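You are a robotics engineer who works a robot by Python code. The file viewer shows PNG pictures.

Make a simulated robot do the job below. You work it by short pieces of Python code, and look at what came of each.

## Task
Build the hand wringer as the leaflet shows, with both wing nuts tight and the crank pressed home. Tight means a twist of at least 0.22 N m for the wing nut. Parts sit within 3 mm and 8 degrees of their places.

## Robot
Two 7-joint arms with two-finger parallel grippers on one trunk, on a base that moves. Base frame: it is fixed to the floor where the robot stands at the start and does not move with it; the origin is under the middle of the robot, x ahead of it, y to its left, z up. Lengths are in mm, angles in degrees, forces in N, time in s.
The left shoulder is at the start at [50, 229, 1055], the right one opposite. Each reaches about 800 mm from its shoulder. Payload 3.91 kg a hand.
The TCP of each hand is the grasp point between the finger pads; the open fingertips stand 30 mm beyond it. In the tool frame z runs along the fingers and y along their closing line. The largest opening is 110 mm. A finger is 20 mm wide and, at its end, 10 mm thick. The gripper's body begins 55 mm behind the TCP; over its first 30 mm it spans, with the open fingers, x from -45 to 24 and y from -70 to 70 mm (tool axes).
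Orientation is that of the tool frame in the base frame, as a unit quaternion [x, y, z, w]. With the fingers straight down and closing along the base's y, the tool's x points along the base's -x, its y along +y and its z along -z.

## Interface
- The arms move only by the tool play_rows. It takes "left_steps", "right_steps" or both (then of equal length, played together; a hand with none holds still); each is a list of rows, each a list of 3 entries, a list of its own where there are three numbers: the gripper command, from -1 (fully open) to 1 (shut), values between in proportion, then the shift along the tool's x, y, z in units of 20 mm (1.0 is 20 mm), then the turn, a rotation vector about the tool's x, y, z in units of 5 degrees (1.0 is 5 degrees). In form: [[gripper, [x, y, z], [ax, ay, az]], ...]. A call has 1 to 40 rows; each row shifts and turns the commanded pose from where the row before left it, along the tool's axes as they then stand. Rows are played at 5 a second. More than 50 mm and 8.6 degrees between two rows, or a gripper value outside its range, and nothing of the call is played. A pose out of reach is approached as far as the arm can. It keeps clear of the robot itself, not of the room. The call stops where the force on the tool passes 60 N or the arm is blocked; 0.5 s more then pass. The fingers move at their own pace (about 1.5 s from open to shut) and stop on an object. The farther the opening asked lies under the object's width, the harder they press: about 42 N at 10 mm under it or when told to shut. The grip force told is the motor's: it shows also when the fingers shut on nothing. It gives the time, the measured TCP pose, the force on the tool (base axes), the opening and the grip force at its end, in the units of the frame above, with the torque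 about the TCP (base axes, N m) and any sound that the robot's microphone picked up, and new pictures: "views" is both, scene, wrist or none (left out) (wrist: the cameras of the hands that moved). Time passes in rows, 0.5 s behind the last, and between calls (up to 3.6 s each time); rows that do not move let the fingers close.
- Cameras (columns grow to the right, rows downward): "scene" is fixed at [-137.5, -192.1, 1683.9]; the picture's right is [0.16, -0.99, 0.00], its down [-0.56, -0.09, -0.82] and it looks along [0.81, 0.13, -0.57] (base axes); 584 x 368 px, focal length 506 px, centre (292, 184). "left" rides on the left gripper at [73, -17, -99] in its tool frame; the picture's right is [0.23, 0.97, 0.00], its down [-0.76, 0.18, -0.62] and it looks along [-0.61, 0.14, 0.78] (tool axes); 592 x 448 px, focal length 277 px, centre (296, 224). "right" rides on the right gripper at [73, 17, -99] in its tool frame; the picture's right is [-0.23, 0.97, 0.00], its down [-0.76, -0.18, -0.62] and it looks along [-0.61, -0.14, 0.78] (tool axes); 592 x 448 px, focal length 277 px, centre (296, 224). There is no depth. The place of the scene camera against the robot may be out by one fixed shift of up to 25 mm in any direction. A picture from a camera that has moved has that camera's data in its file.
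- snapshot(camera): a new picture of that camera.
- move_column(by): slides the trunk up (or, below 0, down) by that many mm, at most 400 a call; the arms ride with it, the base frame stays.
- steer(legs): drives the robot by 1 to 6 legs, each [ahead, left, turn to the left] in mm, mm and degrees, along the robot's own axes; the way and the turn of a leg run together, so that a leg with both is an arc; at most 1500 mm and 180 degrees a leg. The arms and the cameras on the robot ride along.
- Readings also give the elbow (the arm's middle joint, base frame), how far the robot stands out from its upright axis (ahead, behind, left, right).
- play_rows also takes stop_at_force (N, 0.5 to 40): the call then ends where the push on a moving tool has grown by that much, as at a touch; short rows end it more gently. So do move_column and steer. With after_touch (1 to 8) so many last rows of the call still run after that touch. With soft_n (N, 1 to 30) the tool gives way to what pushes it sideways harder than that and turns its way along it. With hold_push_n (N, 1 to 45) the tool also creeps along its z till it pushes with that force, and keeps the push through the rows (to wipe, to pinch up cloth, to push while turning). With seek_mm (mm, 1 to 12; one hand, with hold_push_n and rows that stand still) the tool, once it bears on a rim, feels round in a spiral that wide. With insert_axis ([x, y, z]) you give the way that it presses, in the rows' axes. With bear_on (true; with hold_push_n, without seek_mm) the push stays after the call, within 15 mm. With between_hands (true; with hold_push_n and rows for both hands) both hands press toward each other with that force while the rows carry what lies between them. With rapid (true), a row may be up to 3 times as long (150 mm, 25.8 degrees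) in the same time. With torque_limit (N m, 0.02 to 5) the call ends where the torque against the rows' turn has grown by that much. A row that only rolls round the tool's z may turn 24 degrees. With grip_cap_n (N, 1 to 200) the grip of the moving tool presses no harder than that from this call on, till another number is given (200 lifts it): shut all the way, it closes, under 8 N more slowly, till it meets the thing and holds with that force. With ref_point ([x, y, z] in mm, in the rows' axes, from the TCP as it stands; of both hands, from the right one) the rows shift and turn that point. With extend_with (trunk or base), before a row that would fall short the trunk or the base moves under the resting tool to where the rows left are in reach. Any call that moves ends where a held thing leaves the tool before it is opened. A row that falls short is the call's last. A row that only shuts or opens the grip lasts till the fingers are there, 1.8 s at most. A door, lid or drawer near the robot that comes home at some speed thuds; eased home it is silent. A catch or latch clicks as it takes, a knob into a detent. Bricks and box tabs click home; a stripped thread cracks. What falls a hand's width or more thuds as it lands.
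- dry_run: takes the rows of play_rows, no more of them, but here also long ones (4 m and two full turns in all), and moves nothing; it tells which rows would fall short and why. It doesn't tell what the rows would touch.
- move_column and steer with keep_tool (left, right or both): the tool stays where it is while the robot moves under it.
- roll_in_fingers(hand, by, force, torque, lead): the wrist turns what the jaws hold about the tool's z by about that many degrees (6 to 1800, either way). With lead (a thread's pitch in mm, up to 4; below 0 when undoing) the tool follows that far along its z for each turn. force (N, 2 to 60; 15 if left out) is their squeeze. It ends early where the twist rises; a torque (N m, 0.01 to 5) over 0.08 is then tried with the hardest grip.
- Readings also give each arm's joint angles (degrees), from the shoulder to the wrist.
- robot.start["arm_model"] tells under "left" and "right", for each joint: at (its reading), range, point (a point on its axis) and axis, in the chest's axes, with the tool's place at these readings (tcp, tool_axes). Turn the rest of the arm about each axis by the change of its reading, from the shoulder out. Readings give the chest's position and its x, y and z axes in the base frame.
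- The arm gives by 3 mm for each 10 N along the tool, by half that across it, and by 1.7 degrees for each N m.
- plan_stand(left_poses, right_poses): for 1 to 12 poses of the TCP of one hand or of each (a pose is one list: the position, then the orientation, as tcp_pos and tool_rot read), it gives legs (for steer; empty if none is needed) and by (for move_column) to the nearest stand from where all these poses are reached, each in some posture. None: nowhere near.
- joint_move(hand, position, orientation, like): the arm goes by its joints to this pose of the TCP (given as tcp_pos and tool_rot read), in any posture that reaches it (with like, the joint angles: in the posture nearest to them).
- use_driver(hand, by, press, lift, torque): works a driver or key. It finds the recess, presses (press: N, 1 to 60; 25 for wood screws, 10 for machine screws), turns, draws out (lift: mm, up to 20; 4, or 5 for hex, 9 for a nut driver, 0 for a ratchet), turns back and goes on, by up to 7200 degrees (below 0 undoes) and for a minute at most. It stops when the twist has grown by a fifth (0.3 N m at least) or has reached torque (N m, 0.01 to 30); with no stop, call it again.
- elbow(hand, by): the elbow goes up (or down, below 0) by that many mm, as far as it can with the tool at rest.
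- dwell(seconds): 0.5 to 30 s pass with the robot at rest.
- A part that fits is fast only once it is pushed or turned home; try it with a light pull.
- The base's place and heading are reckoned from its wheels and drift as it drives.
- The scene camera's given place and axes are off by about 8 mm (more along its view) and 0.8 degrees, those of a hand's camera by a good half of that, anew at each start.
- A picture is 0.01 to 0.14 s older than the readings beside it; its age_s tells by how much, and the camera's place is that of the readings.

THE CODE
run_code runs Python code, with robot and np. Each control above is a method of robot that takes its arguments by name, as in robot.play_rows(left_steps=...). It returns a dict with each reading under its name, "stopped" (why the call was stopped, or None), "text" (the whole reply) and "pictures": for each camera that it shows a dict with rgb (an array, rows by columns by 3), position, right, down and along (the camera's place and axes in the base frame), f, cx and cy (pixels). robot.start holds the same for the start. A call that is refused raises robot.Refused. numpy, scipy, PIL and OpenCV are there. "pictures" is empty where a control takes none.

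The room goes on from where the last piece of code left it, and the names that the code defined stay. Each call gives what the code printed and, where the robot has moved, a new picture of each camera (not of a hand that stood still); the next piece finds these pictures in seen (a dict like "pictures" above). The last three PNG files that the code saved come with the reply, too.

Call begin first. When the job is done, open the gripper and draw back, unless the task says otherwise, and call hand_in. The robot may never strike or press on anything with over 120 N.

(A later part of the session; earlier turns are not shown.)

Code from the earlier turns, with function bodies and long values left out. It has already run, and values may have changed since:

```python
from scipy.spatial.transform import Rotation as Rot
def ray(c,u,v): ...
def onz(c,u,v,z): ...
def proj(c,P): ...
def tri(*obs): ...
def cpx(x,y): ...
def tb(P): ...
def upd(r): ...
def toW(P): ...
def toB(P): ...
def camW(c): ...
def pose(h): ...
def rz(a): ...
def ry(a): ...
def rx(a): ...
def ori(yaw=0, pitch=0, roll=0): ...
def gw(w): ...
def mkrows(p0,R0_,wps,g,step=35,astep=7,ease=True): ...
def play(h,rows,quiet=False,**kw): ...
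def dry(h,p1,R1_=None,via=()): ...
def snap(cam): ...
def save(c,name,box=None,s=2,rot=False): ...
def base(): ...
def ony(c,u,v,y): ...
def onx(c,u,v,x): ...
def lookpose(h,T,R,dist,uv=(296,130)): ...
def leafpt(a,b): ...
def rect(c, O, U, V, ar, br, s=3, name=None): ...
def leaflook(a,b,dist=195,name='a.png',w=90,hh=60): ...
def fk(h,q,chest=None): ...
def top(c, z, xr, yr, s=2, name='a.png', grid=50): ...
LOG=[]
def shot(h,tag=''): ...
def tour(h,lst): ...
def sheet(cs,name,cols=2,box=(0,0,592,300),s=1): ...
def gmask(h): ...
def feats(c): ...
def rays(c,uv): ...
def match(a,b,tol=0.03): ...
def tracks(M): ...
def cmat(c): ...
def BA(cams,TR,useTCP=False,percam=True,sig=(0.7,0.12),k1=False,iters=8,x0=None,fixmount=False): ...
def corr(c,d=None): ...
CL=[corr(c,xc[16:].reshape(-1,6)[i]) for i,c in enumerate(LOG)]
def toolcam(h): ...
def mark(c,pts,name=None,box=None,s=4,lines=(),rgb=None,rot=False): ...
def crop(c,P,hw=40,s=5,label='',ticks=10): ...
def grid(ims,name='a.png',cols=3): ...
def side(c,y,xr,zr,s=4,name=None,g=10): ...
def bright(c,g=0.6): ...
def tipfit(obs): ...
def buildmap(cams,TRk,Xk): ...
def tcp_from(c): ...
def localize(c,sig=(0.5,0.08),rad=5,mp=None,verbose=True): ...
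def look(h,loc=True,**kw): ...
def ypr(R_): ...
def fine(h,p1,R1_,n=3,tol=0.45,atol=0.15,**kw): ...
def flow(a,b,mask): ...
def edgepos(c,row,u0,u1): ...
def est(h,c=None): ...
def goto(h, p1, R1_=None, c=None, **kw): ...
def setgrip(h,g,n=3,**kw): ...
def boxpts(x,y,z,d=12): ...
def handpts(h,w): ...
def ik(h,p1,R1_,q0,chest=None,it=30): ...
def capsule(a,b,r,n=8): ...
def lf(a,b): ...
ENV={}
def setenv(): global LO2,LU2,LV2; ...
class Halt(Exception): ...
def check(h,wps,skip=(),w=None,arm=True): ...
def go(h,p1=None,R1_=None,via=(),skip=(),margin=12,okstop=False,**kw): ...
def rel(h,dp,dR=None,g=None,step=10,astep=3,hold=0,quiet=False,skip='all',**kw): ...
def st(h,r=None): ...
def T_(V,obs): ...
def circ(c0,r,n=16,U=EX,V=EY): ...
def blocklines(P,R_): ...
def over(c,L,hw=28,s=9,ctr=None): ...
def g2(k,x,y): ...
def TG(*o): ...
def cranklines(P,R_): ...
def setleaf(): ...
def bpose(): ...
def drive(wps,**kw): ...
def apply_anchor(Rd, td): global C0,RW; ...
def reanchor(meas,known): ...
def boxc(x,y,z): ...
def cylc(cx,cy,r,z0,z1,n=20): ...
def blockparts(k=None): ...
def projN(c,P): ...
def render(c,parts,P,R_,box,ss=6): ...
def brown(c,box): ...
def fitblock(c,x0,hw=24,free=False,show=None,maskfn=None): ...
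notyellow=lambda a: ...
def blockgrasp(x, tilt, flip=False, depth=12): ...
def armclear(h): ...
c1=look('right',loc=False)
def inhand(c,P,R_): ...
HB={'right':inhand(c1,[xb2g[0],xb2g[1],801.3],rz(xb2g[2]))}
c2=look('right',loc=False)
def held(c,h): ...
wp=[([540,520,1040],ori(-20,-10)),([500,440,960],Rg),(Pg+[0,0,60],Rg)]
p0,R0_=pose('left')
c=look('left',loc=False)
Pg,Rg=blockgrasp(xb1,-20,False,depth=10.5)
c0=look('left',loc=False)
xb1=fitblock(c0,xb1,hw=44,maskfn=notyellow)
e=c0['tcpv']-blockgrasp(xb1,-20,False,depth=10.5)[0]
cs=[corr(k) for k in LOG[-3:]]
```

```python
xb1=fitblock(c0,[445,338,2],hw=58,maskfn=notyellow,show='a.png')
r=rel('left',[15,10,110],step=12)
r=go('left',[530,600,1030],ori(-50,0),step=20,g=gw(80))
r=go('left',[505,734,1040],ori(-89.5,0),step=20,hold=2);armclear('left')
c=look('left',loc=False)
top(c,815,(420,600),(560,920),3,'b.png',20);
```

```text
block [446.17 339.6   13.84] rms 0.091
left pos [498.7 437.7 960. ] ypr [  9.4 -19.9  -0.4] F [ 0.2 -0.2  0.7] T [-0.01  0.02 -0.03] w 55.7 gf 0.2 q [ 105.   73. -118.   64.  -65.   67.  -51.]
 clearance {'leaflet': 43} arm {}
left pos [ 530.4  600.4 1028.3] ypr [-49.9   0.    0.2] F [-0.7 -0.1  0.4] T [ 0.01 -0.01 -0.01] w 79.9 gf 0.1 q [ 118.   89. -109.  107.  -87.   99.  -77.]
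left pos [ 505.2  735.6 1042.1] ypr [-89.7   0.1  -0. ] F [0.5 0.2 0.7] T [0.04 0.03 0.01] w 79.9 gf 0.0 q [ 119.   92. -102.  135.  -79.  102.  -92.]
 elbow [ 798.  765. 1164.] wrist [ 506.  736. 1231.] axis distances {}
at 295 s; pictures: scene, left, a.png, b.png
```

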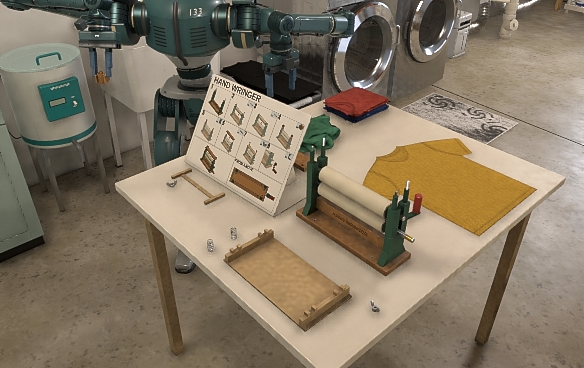

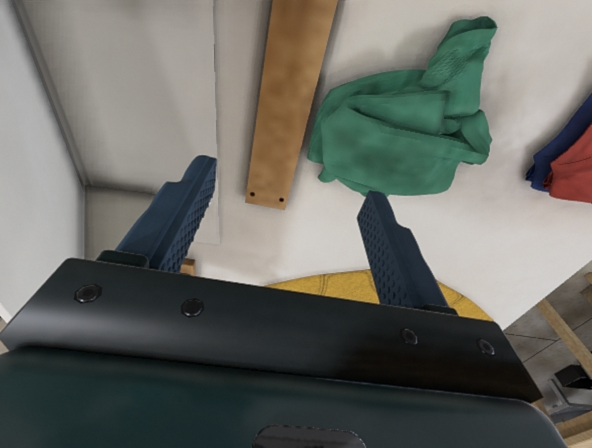

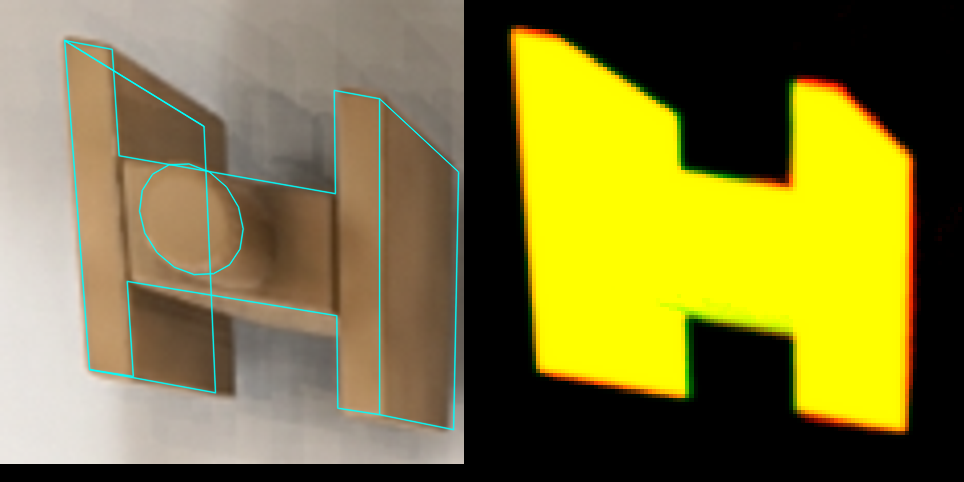

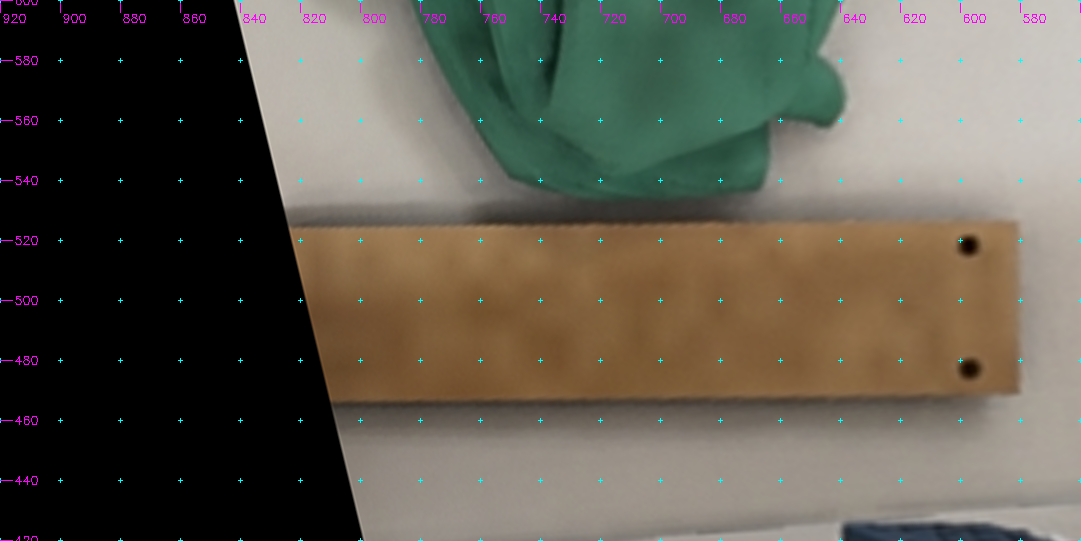

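```python
ENV['cloth']=boxpts((535,780),(630,755),(801,860),15)
Rb_=ori(-89.45,0)
r=go('left',[496,745,900],Rb_,step=15,g=gw(70),skip=('cloth',))
r=go('left',[495.7,785,880],Rb_,step=10,hold=2,skip=('cloth',));armclear('left')
c=look('left',loc=False);print(c['tcpv'])
top(c,815,(420,600),(560,920),3,'b.png',20);
```

```text
clearance {'leaflet': 51, 'bar': 55} arm {}
left pos [497.7 744.6 899.1] ypr [-89.6  -0.    0. ] F [1.4 0.3 0.1] T [ 0.   -0.05  0.  ] w 69.8 gf 0.0 q [  98.   90. -116.  136. -103.   77.  -88.]
 clearance {'leaflet': 51, 'bar': 34, 'table': 48} arm {}
left pos [494.3 784.6 880.6] ypr [-89.7   0.1  -0. ] F [ 0.1  0.3 -1.3] T [-0.02 -0.01 -0.02] w 69.8 gf 0.0 q [  94.   87. -119.  141. -110.   74.  -79.]
 elbow [ 780.  749. 1157.] wrist [ 494.  786. 1070.] axis distances {'leaflet-fore': 123}
[493.13 785.72 880.49]
at 300 s; pictures: scene, left, b.png
```

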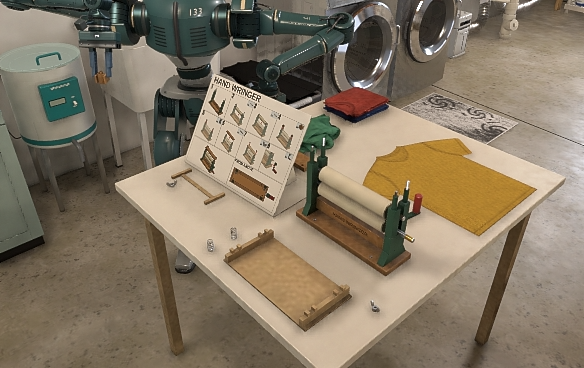

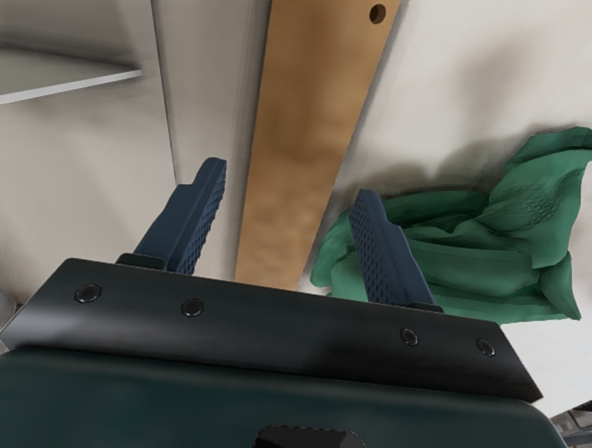

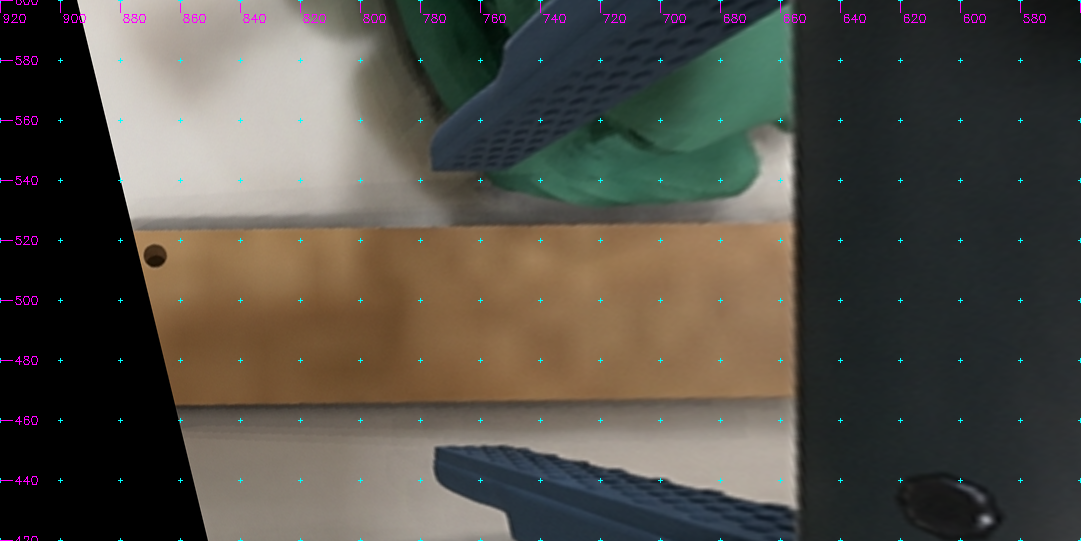

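```python
p0,R0_=pose('left');pe,_=est('left',c)
r=rel('left',np.array([495.3,785,840])-pe,dR=rz(-89.25-ypr(c['Rv'])[0]),step=8,hold=2,stop_at_force=5)
r=rel('left',[0,0,-14],step=1,hold=2,stop_at_force=3,okstop=True)
c=look('left',loc=False);print(est('left',c)[0],c['tcpv'])
r=rel('left',[0,0,2],hold=2)
r=setgrip('left',1,grip_cap_n=200)
cg=look('left',loc=False);print(est('left',cg)[0],ypr(cg['Rv']))
r=rel('left',[0,0,45],step=6,hold=3)
```

```text
left pos [495.6 785.2 841.5] ypr [-88.9  -0.2   0.1] F [-0.2  0.7  0.1] T [-0.    0.02  0.03] w 69.8 gf 0.3 q [  88.   84. -122.  138. -117.   68.  -76.]
left pos [495.4 786.1 829.5] ypr [-88.7  -0.2   0.1] F [-0.3 -0.4  0.5] T [0.   0.04 0.01] w 69.8 gf 0.0 q [  86.   83. -123.  136. -119.   66.  -74.]
    stopped in row 14 (left hand): the force on the tool changed by as much as was asked; the commanded pose now lies on the row's line, as far along as the tool got
[494.4  786.   829.14] [493.5  785.66 829.05]
left pos [493.2 786.3 830.9] ypr [-88.7  -0.2   0.1] F [0.  0.4 0.2] T [-0.03  0.02 -0.01] w 69.8 gf 0.0 q [  86.   83. -122.  137. -118.   66.  -75.]
left pos [493.2 786.3 831. ] ypr [-88.7  -0.2   0.1] F [-0.3 -0.4  0.8] T [ 0.   -0.06 -0.03] w 57.3 gf 40.7 q [  86.   83. -122.  137. -118.   66.  -75.]
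[494.29 786.05 830.66] [-88.76  -0.18   0.1 ]
left pos [495.4 786.6 875.4] ypr [-88.8  -0.5   0.1] F [ 0.1 -0.  -1.5] T [ 0.09  0.02 -0.03] w 57.3 gf 41.9 q [  91.   88. -117.  141. -111.   74.  -78.]
at 310 s; pictures: scene, left
```

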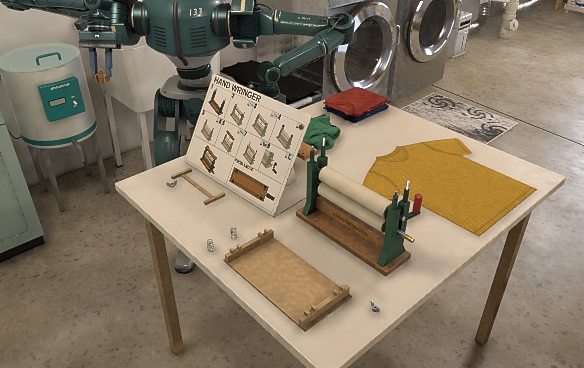

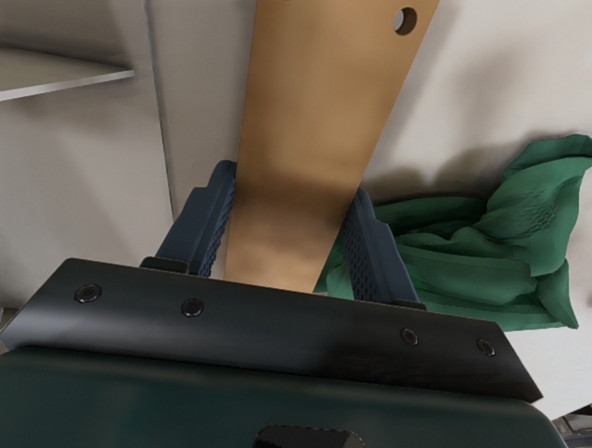

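```python
ENV.pop('bar',None)
r=upd(robot.move_column(by=100));print(r['stopped']);st('left')
r=go('left',[540,700,1210],None,step=15,via=[([510,740,1020],None)],skip=('cloth',));armclear('left')
x,y,hd=bpose();Pl=np.array([x,y,1210])+rz(hd)@[340,230,0]
r=go('left',Pl,ori(hd,0),step=20,astep=5);base()
r=drive([(450,1280,-89),(-100,1280,-45)])
```

```text
None
left pos [495.8 785.9 975.3] ypr [-88.8  -0.5   0.1] F [-0.6  0.3 -1.4] T [0.1  0.02 0.05] w 57.3 gf 42.0 q [  95.   87. -121.  141. -110.   74.  -78.]
 clearance {'leaflet': 55} arm {}
left pos [ 538.1  700.7 1211.3] ypr [-88.9  -0.5   0.1] F [ 0.3  0.3 -1.5] T [ 0.13  0.   -0.01] w 57.3 gf 42.0 q [115.  93. -85. 124. -73. 115. -99.]
 elbow [ 799.  768. 1270.] wrist [ 538.  701. 1402.] axis distances {}
left pos [ 379.6  778.2 1210. ] ypr [-134.3    0.     0.1] F [ 0.1 -0.1 -1. ] T [ 0.05 -0.1   0.  ] w 57.3 gf 42.0 q [ 112.   61.  -87.  124.  -68.  102. -114.]
base [ 451.37 1182.45    0.  ] -134.0 chest [ 451.82 1183.33 1264.9 ] [404.0, 295.0, 551.0, 538.0] [-485.0, 18.0]
drive [-107.6 1279.1  -45.2] None [403.0, 295.0, 552.0, 537.0] 328.5
at 328 s; pictures: scene, right, left
```

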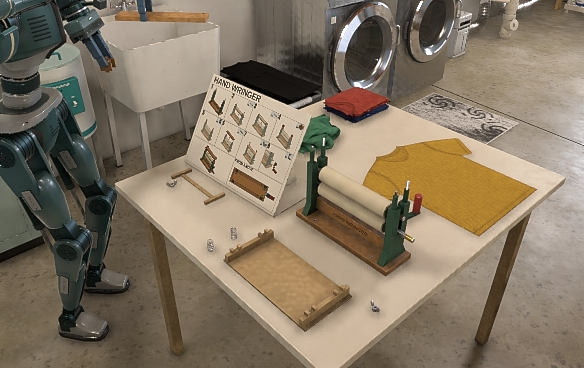

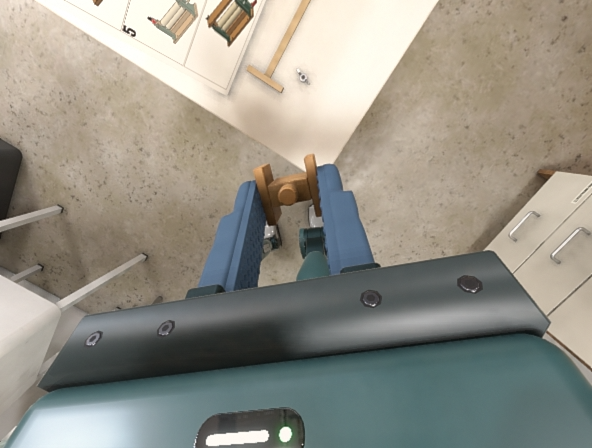

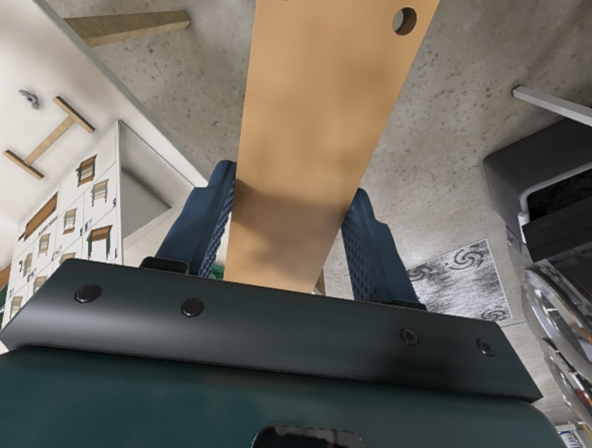

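```python
r=drive([(-345,1150,1),(-345,480,None),(-200,480,None)])
cl=look('left',loc=False);cr=look('right',loc=False)
c_=localize(cl,sig=(15,1),rad=16);c_=localize(cr,sig=(15,1),rad=16)
```

```text
drive [-201.3  485.4    0.4] None [404.0, 295.0, 551.0, 538.0] 340.6
loc n 9 inl 6 d [ 7.95 10.36 -8.15 -0.79 -0.59 -1.59] sd [4.31 3.42 4.54 0.5  0.51 0.09]
loc n 157 inl 110 d [ 3.6   0.58 -0.26  0.11  0.05 -0.41] sd [0.41 0.42 0.33 0.02 0.03 0.03]
at 341 s; pictures: scene, right, left
```

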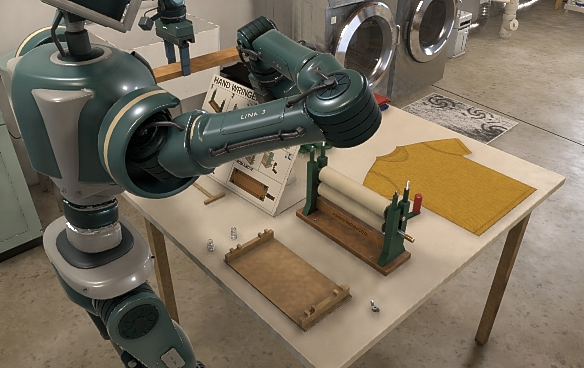

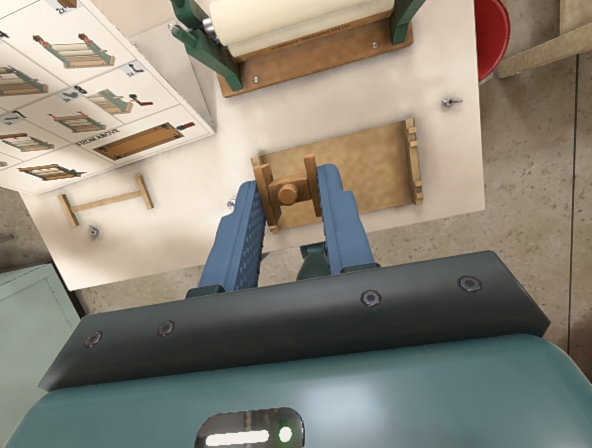

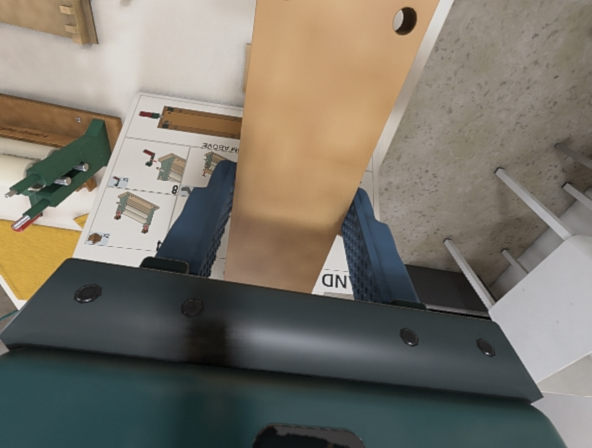

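```python
def anchor_from(cs):
    # cs: localised pictures; moves my table frame so that the readings agree with the map
    w=np.array([1/(c['sd'][5]**2+0.08**2) for c in cs]);ang=(np.array([c['d'][5] for c in cs])*w).sum()/w.sum();Rd=rz(ang)
    ts=np.array([c['position']-Rd@(c['position']-c['d'][:3]) for c in cs]);w=np.array([1/(c['sd'][:3]**2+0.5**2) for c in cs])
    td=(ts*w).sum(0)/w.sum(0);print('anchor turn',round(ang,2),'t',td,'spread',(ts-td).round(1).tolist());td[2]=0;apply_anchor(Rd,td)
anchor_from([c_])
r=drive([(-180,480,None)])
cs=[]
for P_,R_ in [([200,260,1190],ori(0,22)@rz(180)),([300,200,1150],ori(0,22)@rz(180)),([330,140,1110],ori(1,22)@rz(180))]:
    r=go('right',P_,R_,hold=2,step=25);cs.append(look('right',sig=(5,0.5),rad=8))
anchor_from(cs)
```

```text
anchor turn -0.41 t [ 1.62  1.92 -0.26] spread [[0.0, 0.0, 0.0]]
drive [-182.6  475.2   -0.4] None [404.0, 295.0, 551.0, 539.0] 341.7
right pos [ 198.3  260.5 1192.9] ypr [-179.9  -22.1   -0. ] F [-0.5 -1.1 -0.6] T [ 0.02  0.01 -0.05] w 30.8 gf 21.6 q [ 124.   62. -104.  134.  -88.   84.   71.]
loc n 187 inl 126 d [-0.26  0.33 -0.4   0.    0.04  0.08] sd [0.35 0.53 0.36 0.02 0.03 0.02]
right pos [ 302.5  201.3 1147.2] ypr [-179.9  -22.1   -0. ] F [0.7 0.2 0.1] T [ 0.01  0.01 -0.01] w 30.8 gf 21.8 q [ 114.   62. -109.  114.  -96.   74.   52.]
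loc n 202 inl 136 d [ 1.19  0.88 -1.53 -0.13  0.01  0.  ] sd [0.42 0.6  0.56 0.03 0.03 0.02]
 clearance {'upR': 51} arm {}
right pos [ 328.6  139.8 1110.9] ypr [-179.5  -22.1    0.1] F [ 0.6 -0.3 -0.2] T [-0.01 -0.02 -0.02] w 30.8 gf 21.6 q [ 109.   66. -110.  105.  -98.   68.   40.]
loc n 181 inl 126 d [-0.02 -0.12 -1.1   0.02 -0.02  0.02] sd [0.34 0.34 0.24 0.02 0.03 0.02]
anchor turn 0.03 t [ 0.36  0.1  -0.96] spread [[-0.5, 0.1, 0.6], [0.9, 0.6, -0.6], [-0.3, -0.4, -0.1]]
at 347 s; pictures: scene, right, left
```

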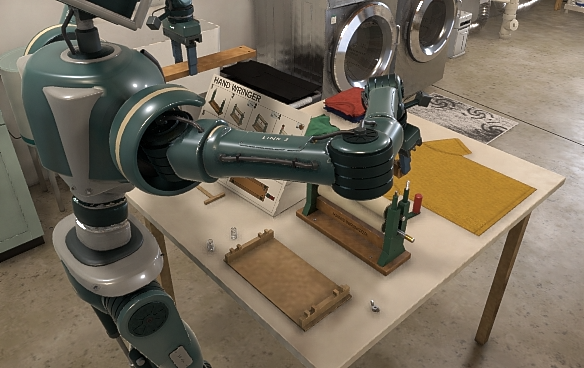

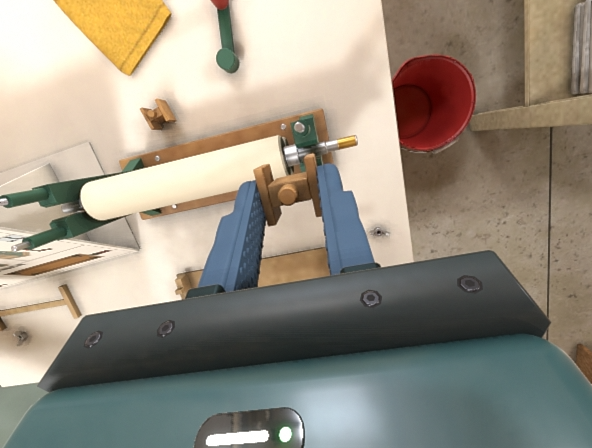

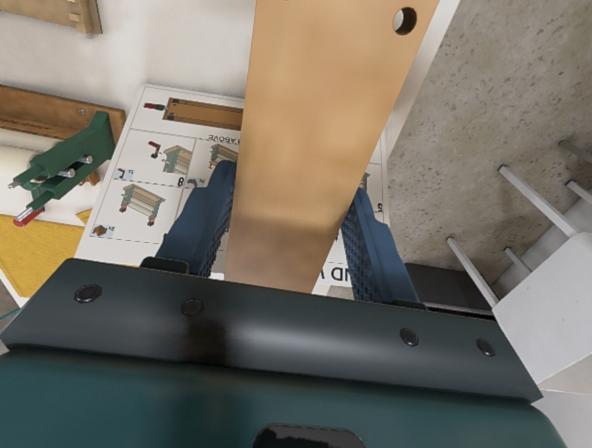

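```python
FY=0.95;RF=rz(FY);UP={'R':np.array([352.3,131.0,0]),'L':np.array([347.55,401.7,0])}
def uplines(k):
    o=UP[k];f=lambda x,y,z:o+RF@[x,y,z];L=[]
    for s in(-1,1):
        L.append([f(s*9.5,-9.7,980),f(s*28.5,-9.7,980),f(s*28.5,9.7,980),f(s*9.5,9.7,980),f(s*9.5,-9.7,980)])
        L.append([f(s*7,-9.7,976),f(s*7,9.7,976)])
        L.append(circ(f(s*20.4,0,1014.5),6));L.append(circ(f(s*20.4,0,1027 if s<0 else 1037.4),2.6))
    return L
def toolfor(h,P,R_):
    t,Rh=HB[h];Rt=R_@Rh.T;return np.array(P)-Rt@t,Rt
Pt,Rt=toolfor('right',UP['R']+[0,0,1045],RF);print(Pt,ypr(Rt))
r=goto('right',Pt,Rt,c=cs[-1],step=10,hold=2,skip=('upR',),stop_at_force=4)
c=look('right');print(held(c,'right')[0])
Pt,Rt=toolfor('right',UP['R']+[0,0,990],RF)
r=goto('right',Pt,Rt,c=c,step=5,hold=2,skip=('upR','rollers'),stop_at_force=3)
c=look('right');print(held(c,'right')[0],Rot.from_matrix(RF.T@held(c,'right')[1]).as_rotvec(degrees=True))
grid([over(c,uplines('R')+blocklines(*held(c,'right')),70,6),over(c,[],70,6,ctr=UP['R']+[0,0,1000])],'a.png',2)
```

```text
[ 342.18  130.01 1092.18] [-179.13  -21.81   -0.21]
right pos [ 342.9  130.7 1091.2] ypr [-179.1  -21.7   -0.3] F [0.5 0.4 0.2] T [ 0.    0.03 -0.02] w 30.8 gf 21.6 q [ 106.   65. -110.  101.  -97.   65.   37.]
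loc n 152 inl 109 d [ 0.49  0.51  0.86  0.02 -0.   -0.03] sd [0.26 0.3  0.22 0.02 0.02 0.02]
[ 352.74  131.52 1043.43]
right pos [ 340.7  128.  1037.3] ypr [-179.1  -21.7   -0.3] F [ 0.4  0.  -0.1] T [0.04 0.   0.01] w 30.8 gf 21.8 q [ 101.   64. -114.  100. -101.   58.   39.]
loc n 134 inl 95 d [-0.28 -0.53 -1.13  0.01  0.   -0.03] sd [0.22 0.28 0.19 0.02 0.02 0.02]
[352.21 129.15 990.13] [0.13 0.07 0.11]
at 352 s; pictures: scene, right, a.png
```

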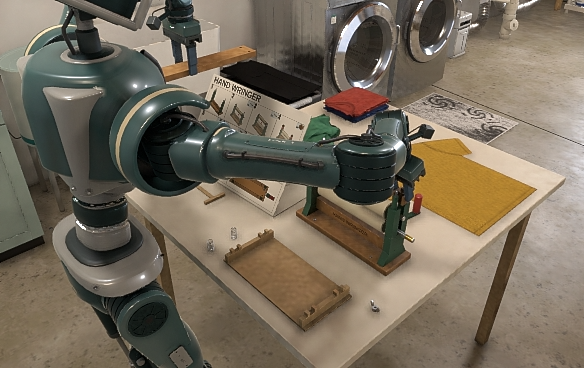

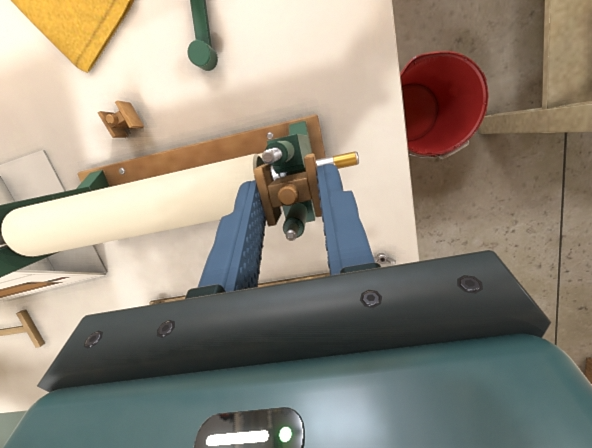

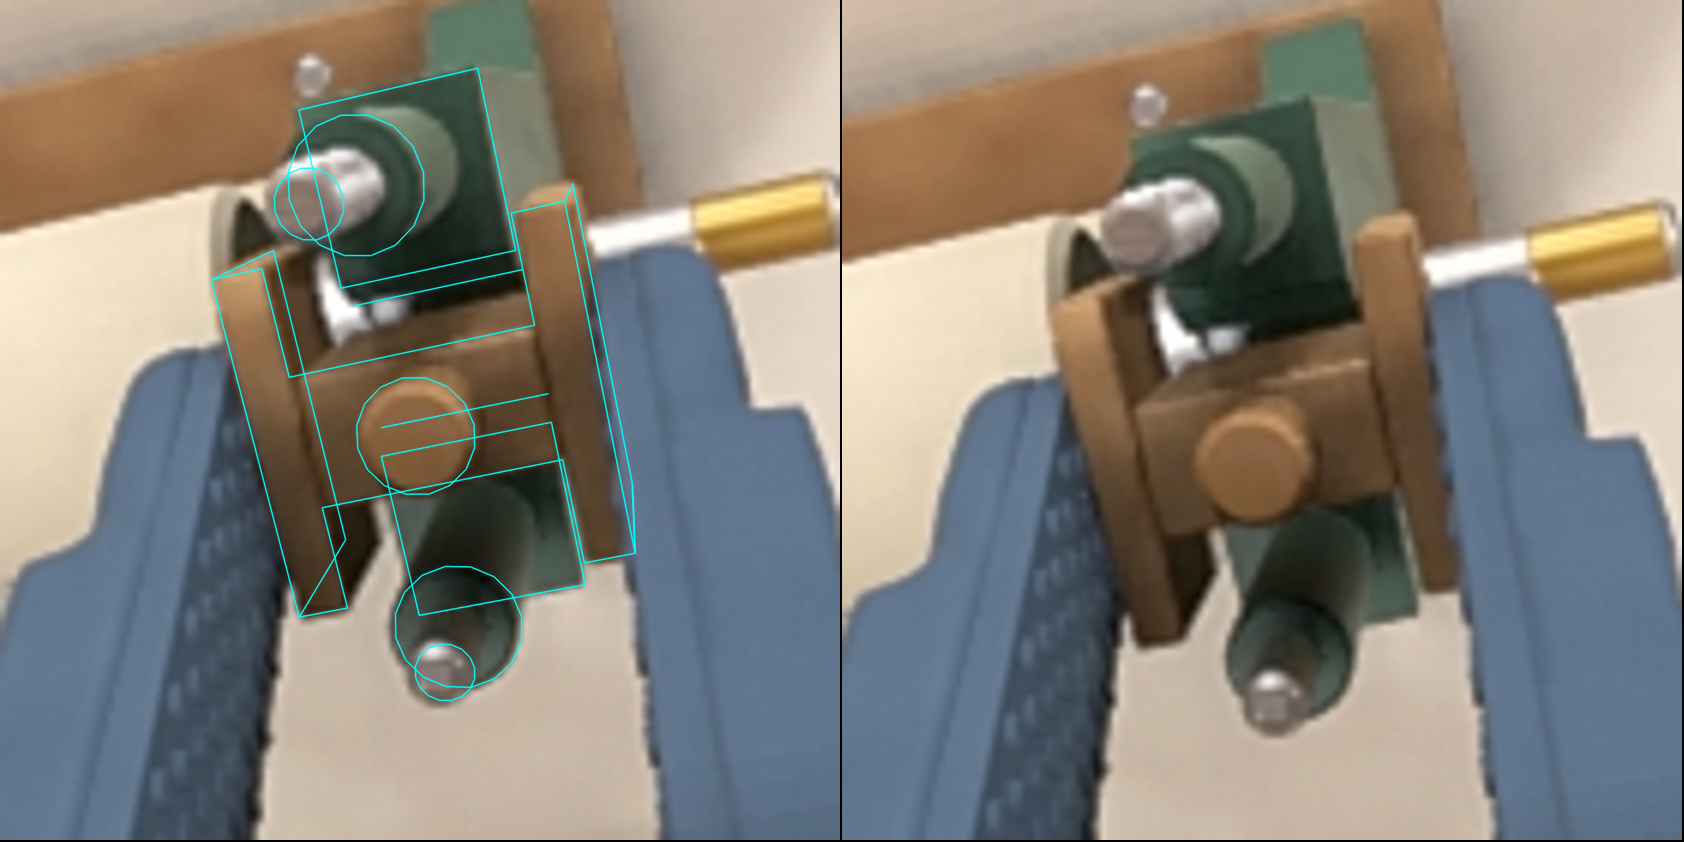

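```python
def servo(h,P,n=3,tol=0.5,**kw):
    for i in range(n+1):
        c=look(h,verbose=False);e=np.array(P)-held(c,h)[0];print(' servo e',e,'inl',c.get('inl'),'sd',c['sd'][:3])
        if np.abs(e[:2]).max()<tol or i==n: return c
        rel(h,e*[0.8,0.8,0.6],hold=2,quiet=True,**kw)
r=rel('right',[0,2,-5],hold=2)
c=servo('right',UP['R']+[0,0.2,985])
r=rel('right',[0,0,-16],step=1.5,hold=2,stop_at_force=4,okstop=True)
c=look('right');print(held(c,'right')[0],Rot.from_matrix(RF.T@held(c,'right')[1]).as_rotvec(degrees=True))
grid([over(c,uplines('R')+blocklines(*held(c,'right')),70,6),over(c,[],70,6,ctr=UP['R']+[0,0,1000])],'a.png',2)
```

```text
right pos [ 341.4  130.3 1034.6] ypr [-179.1  -21.7   -0.3] F [-0.   0.5 -0.2] T [-0.02 -0.    0.04] w 30.8 gf 22.0 q [ 101.   64. -114.  100. -102.   57.   40.]
 servo e [-0.17  0.42 -0.89] inl 92 sd [0.24 0.35 0.24]
right pos [ 343.1  132.1 1016.2] ypr [-179.2  -21.7   -0.2] F [0.3 0.9 0.3] T [-0.01  0.    0.01] w 30.8 gf 21.9 q [  98.   63. -115.   99. -103.   55.   40.]
loc n 118 inl 85 d [0.59 0.05 0.17 0.07 0.01 0.03] sd [0.27 0.34 0.23 0.02 0.02 0.02]
[353.06 132.06 968.96] [0.14 0.12 0.08]
at 355 s; pictures: scene, right, a.png
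```

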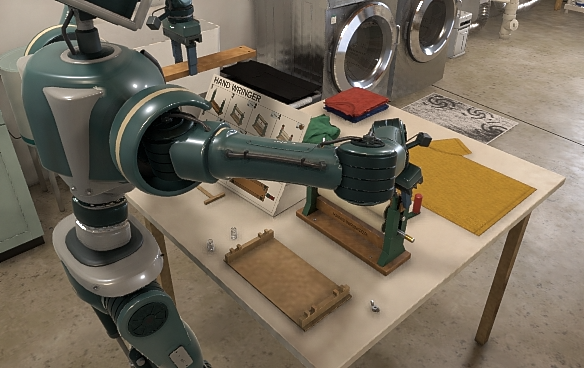

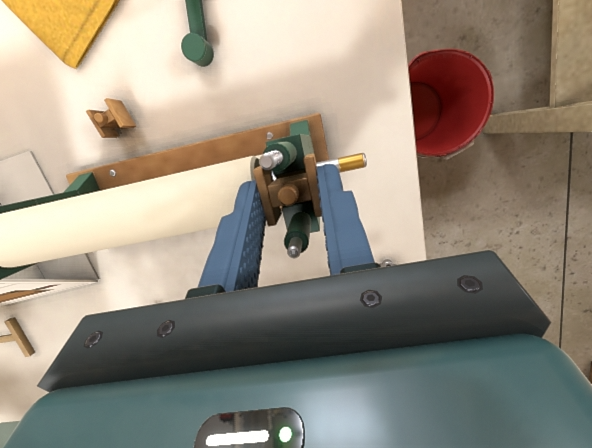

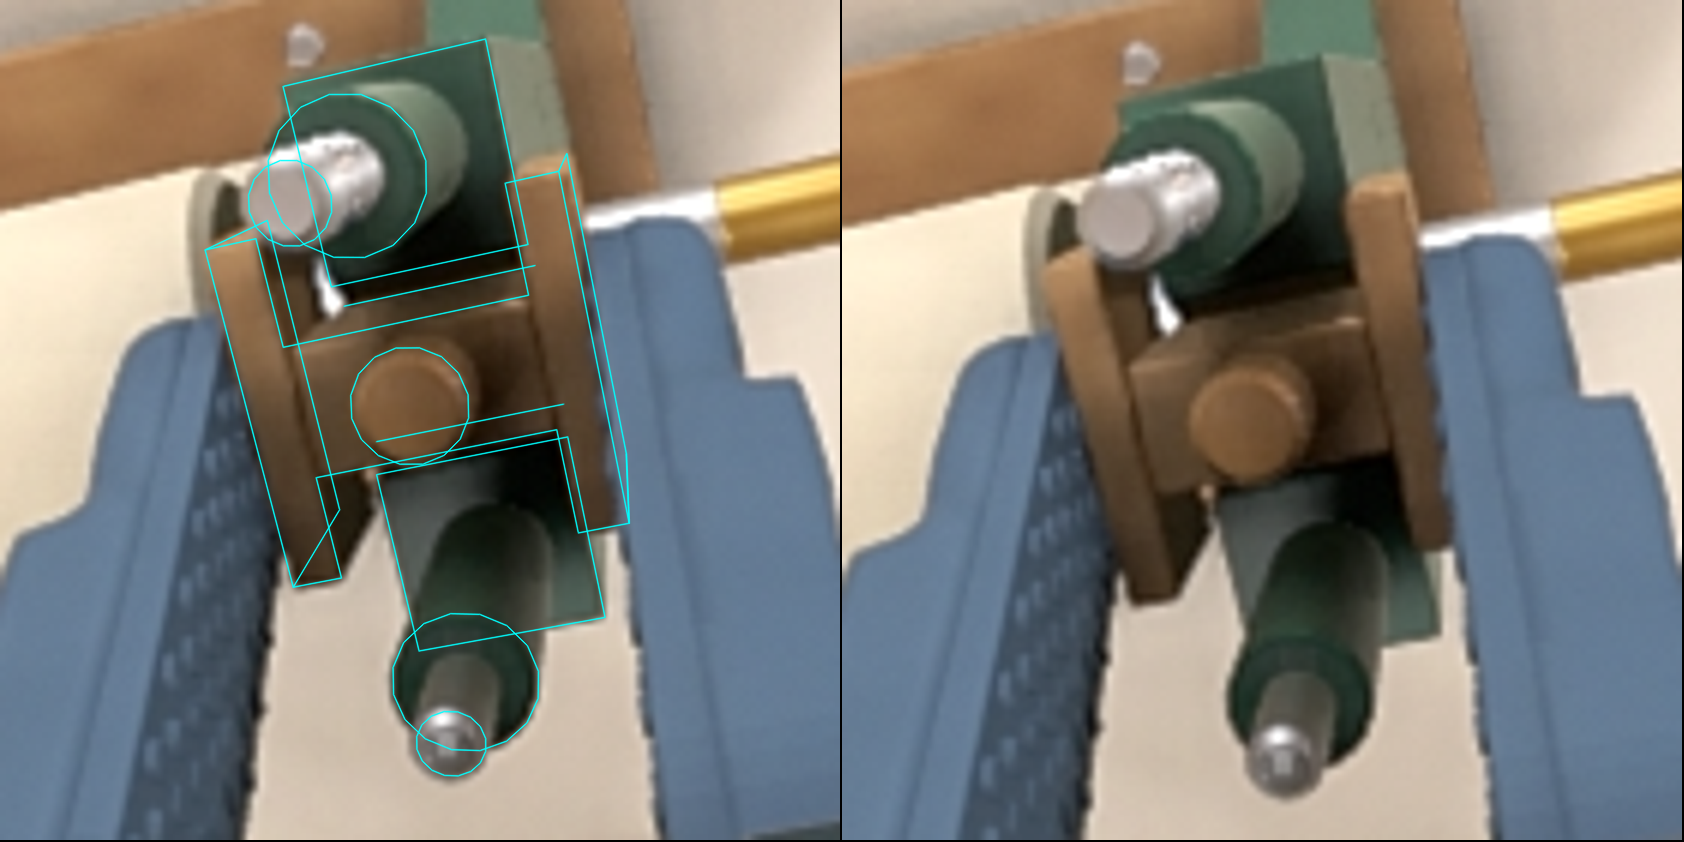

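```python
r=rel('right',[-0.5,-0.5,-18],step=1.2,hold=2,stop_at_force=4,okstop=True)
c=look('right');print(held(c,'right')[0],Rot.from_matrix(RF.T@held(c,'right')[1]).as_rotvec(degrees=True))
grid([over(c,uplines('R')+blocklines(*held(c,'right')),70,6)],'a.png',1)
```

```text
right pos [ 342.2  130.4 1004.6] ypr [-179.   -21.9   -0.1] F [-0.5 -0.9  0. ] T [-0.04  0.02  0.02] w 30.8 gf 21.6 q [  97.   62. -115.   99. -104.   54.   41.]
    stopped in row 14 (right hand): the force on the tool changed by as much as was asked; the commanded pose now lies on the row's line, as far along as the tool got
loc n 105 inl 74 d [ 0.39 -0.14 -0.09  0.04 -0.02 -0.01] sd [0.26 0.33 0.21 0.02 0.02 0.02]
[352.81 131.3  957.28] [-0.04 -0.05  0.02]
at 359 s; pictures: scene, right, a.png
```

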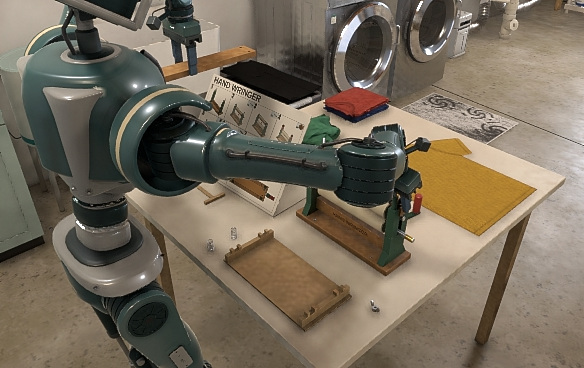

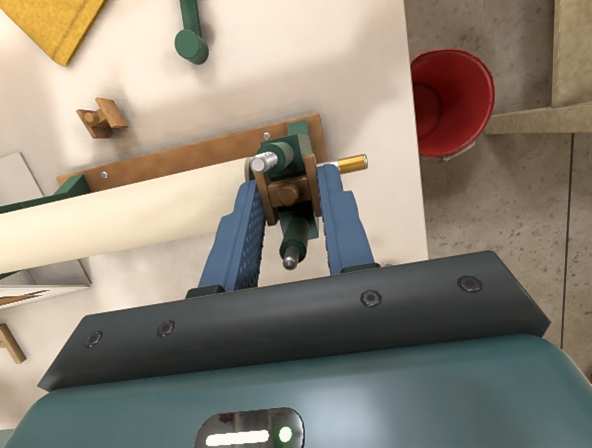

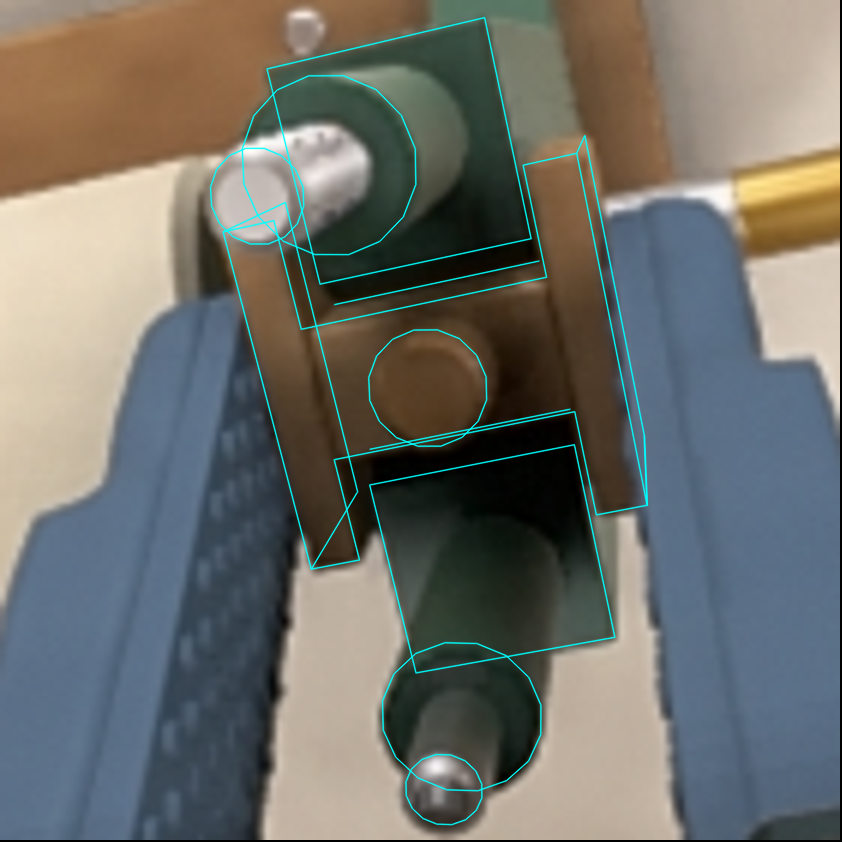

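```python
r=setgrip('right',gw(40),n=4)
c1=look('right')
r=rel('right',[0,0,70],step=8,hold=2)
c2=look('right')
grid([over(k,uplines('R')+blocklines(UP['R']+[0.3,0.2,955],RF),60 if k is c1 else 42,7 if k is c1 else 10) for k in(c1,c2)],'a.png',2)
```

```text
right pos [ 342.2  130.3 1004.5] ypr [-178.8  -21.7   -0.2] F [ 0.3 -0.8 -0.4] T [ 0.02 -0.04 -0.01] w 40.1 gf 0.0 q [  97.   62. -115.   99. -104.   54.   41.]
loc n 103 inl 70 d [ 0.16  0.35  0.08  0.1  -0.01 -0.04] sd [0.27 0.34 0.23 0.02 0.02 0.02]
right pos [ 341.9  131.5 1073.7] ypr [-178.8  -21.7   -0.2] F [ 1.2  0.3 -0.5] T [-0.02 -0.01  0.  ] w 40.1 gf 0.1 q [ 103.   64. -110.  101.  -99.   63.   38.]
loc n 137 inl 101 d [ 1.04 -0.23  0.7  -0.02 -0.   -0.08] sd [0.26 0.28 0.2  0.02 0.02 0.02]
at 362 s; pictures: scene, right, a.png
```

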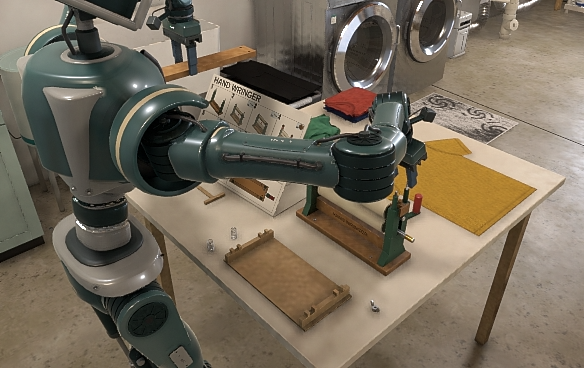

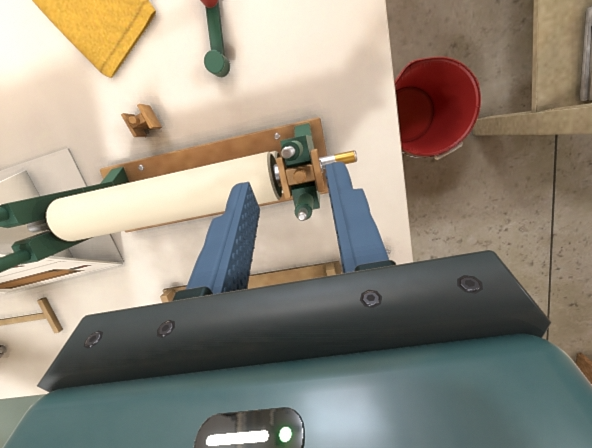

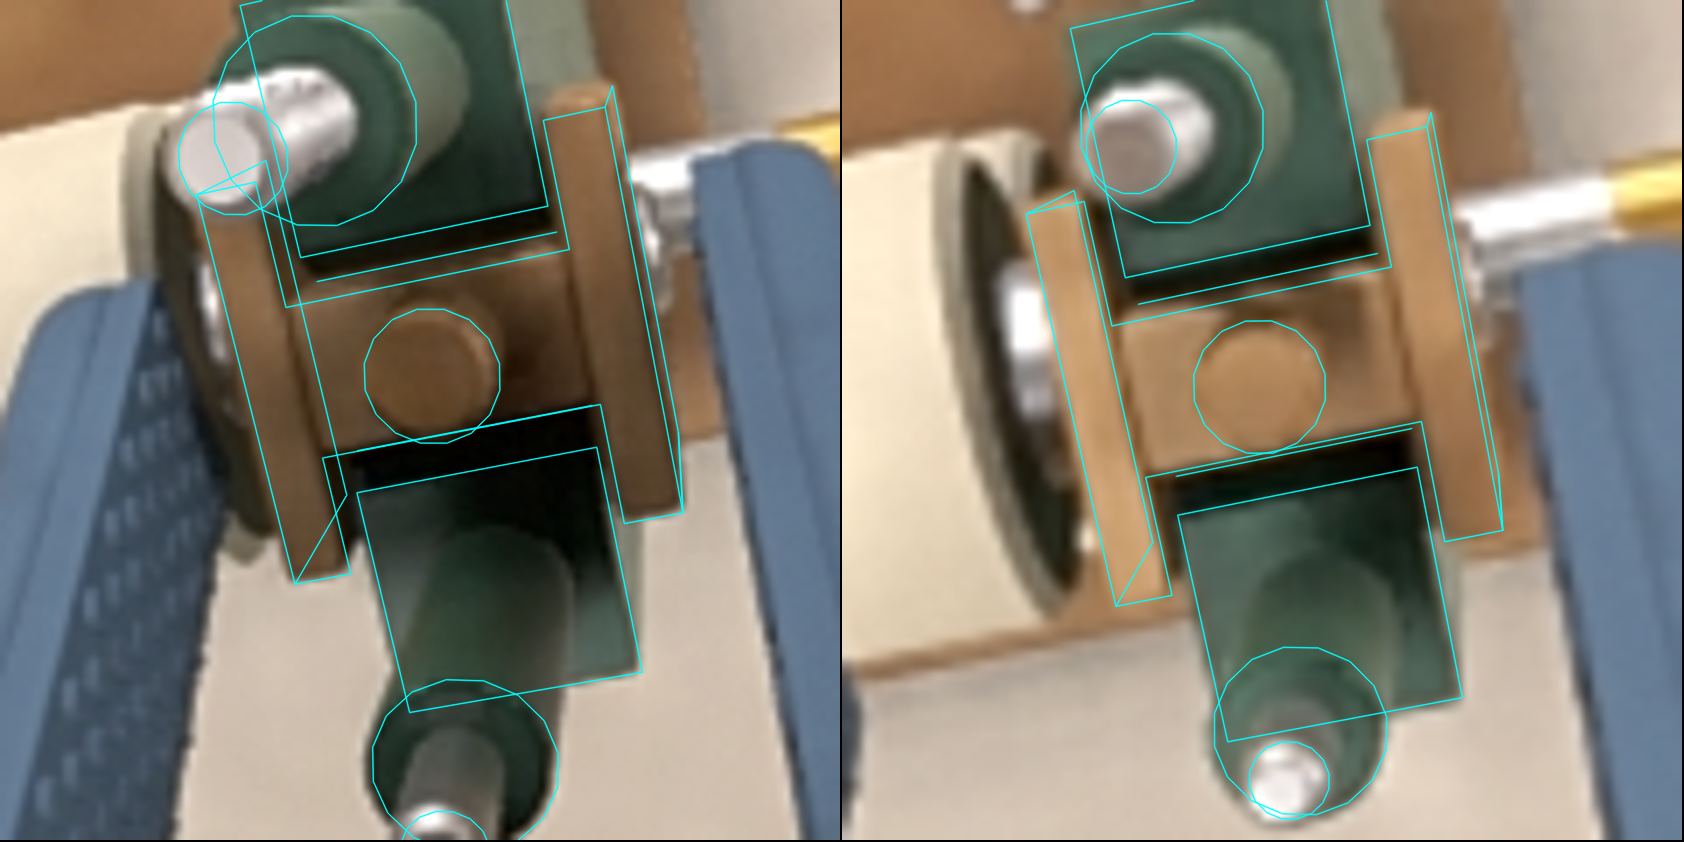

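```python
r=go('right',[230,200,1150],ori(0,10)@rz(180),step=25,hold=2,skip=('upR',))
grid([top(k,807,(80,250),(600,880),3,None,20) for k in(CL[16],CL[18],CL[10])],'a.png',2)
```

```text
right pos [ 229.7  200.4 1151.4] ypr [-179.9   -9.8    0.3] F [ 1.2  1.1 -0.2] T [ 0.03 -0.   -0.03] w 40.1 gf 0.0 q [ 115.   66. -105.  120.  -86.   86.   53.]
at 364 s; pictures: scene, right, a.png
```

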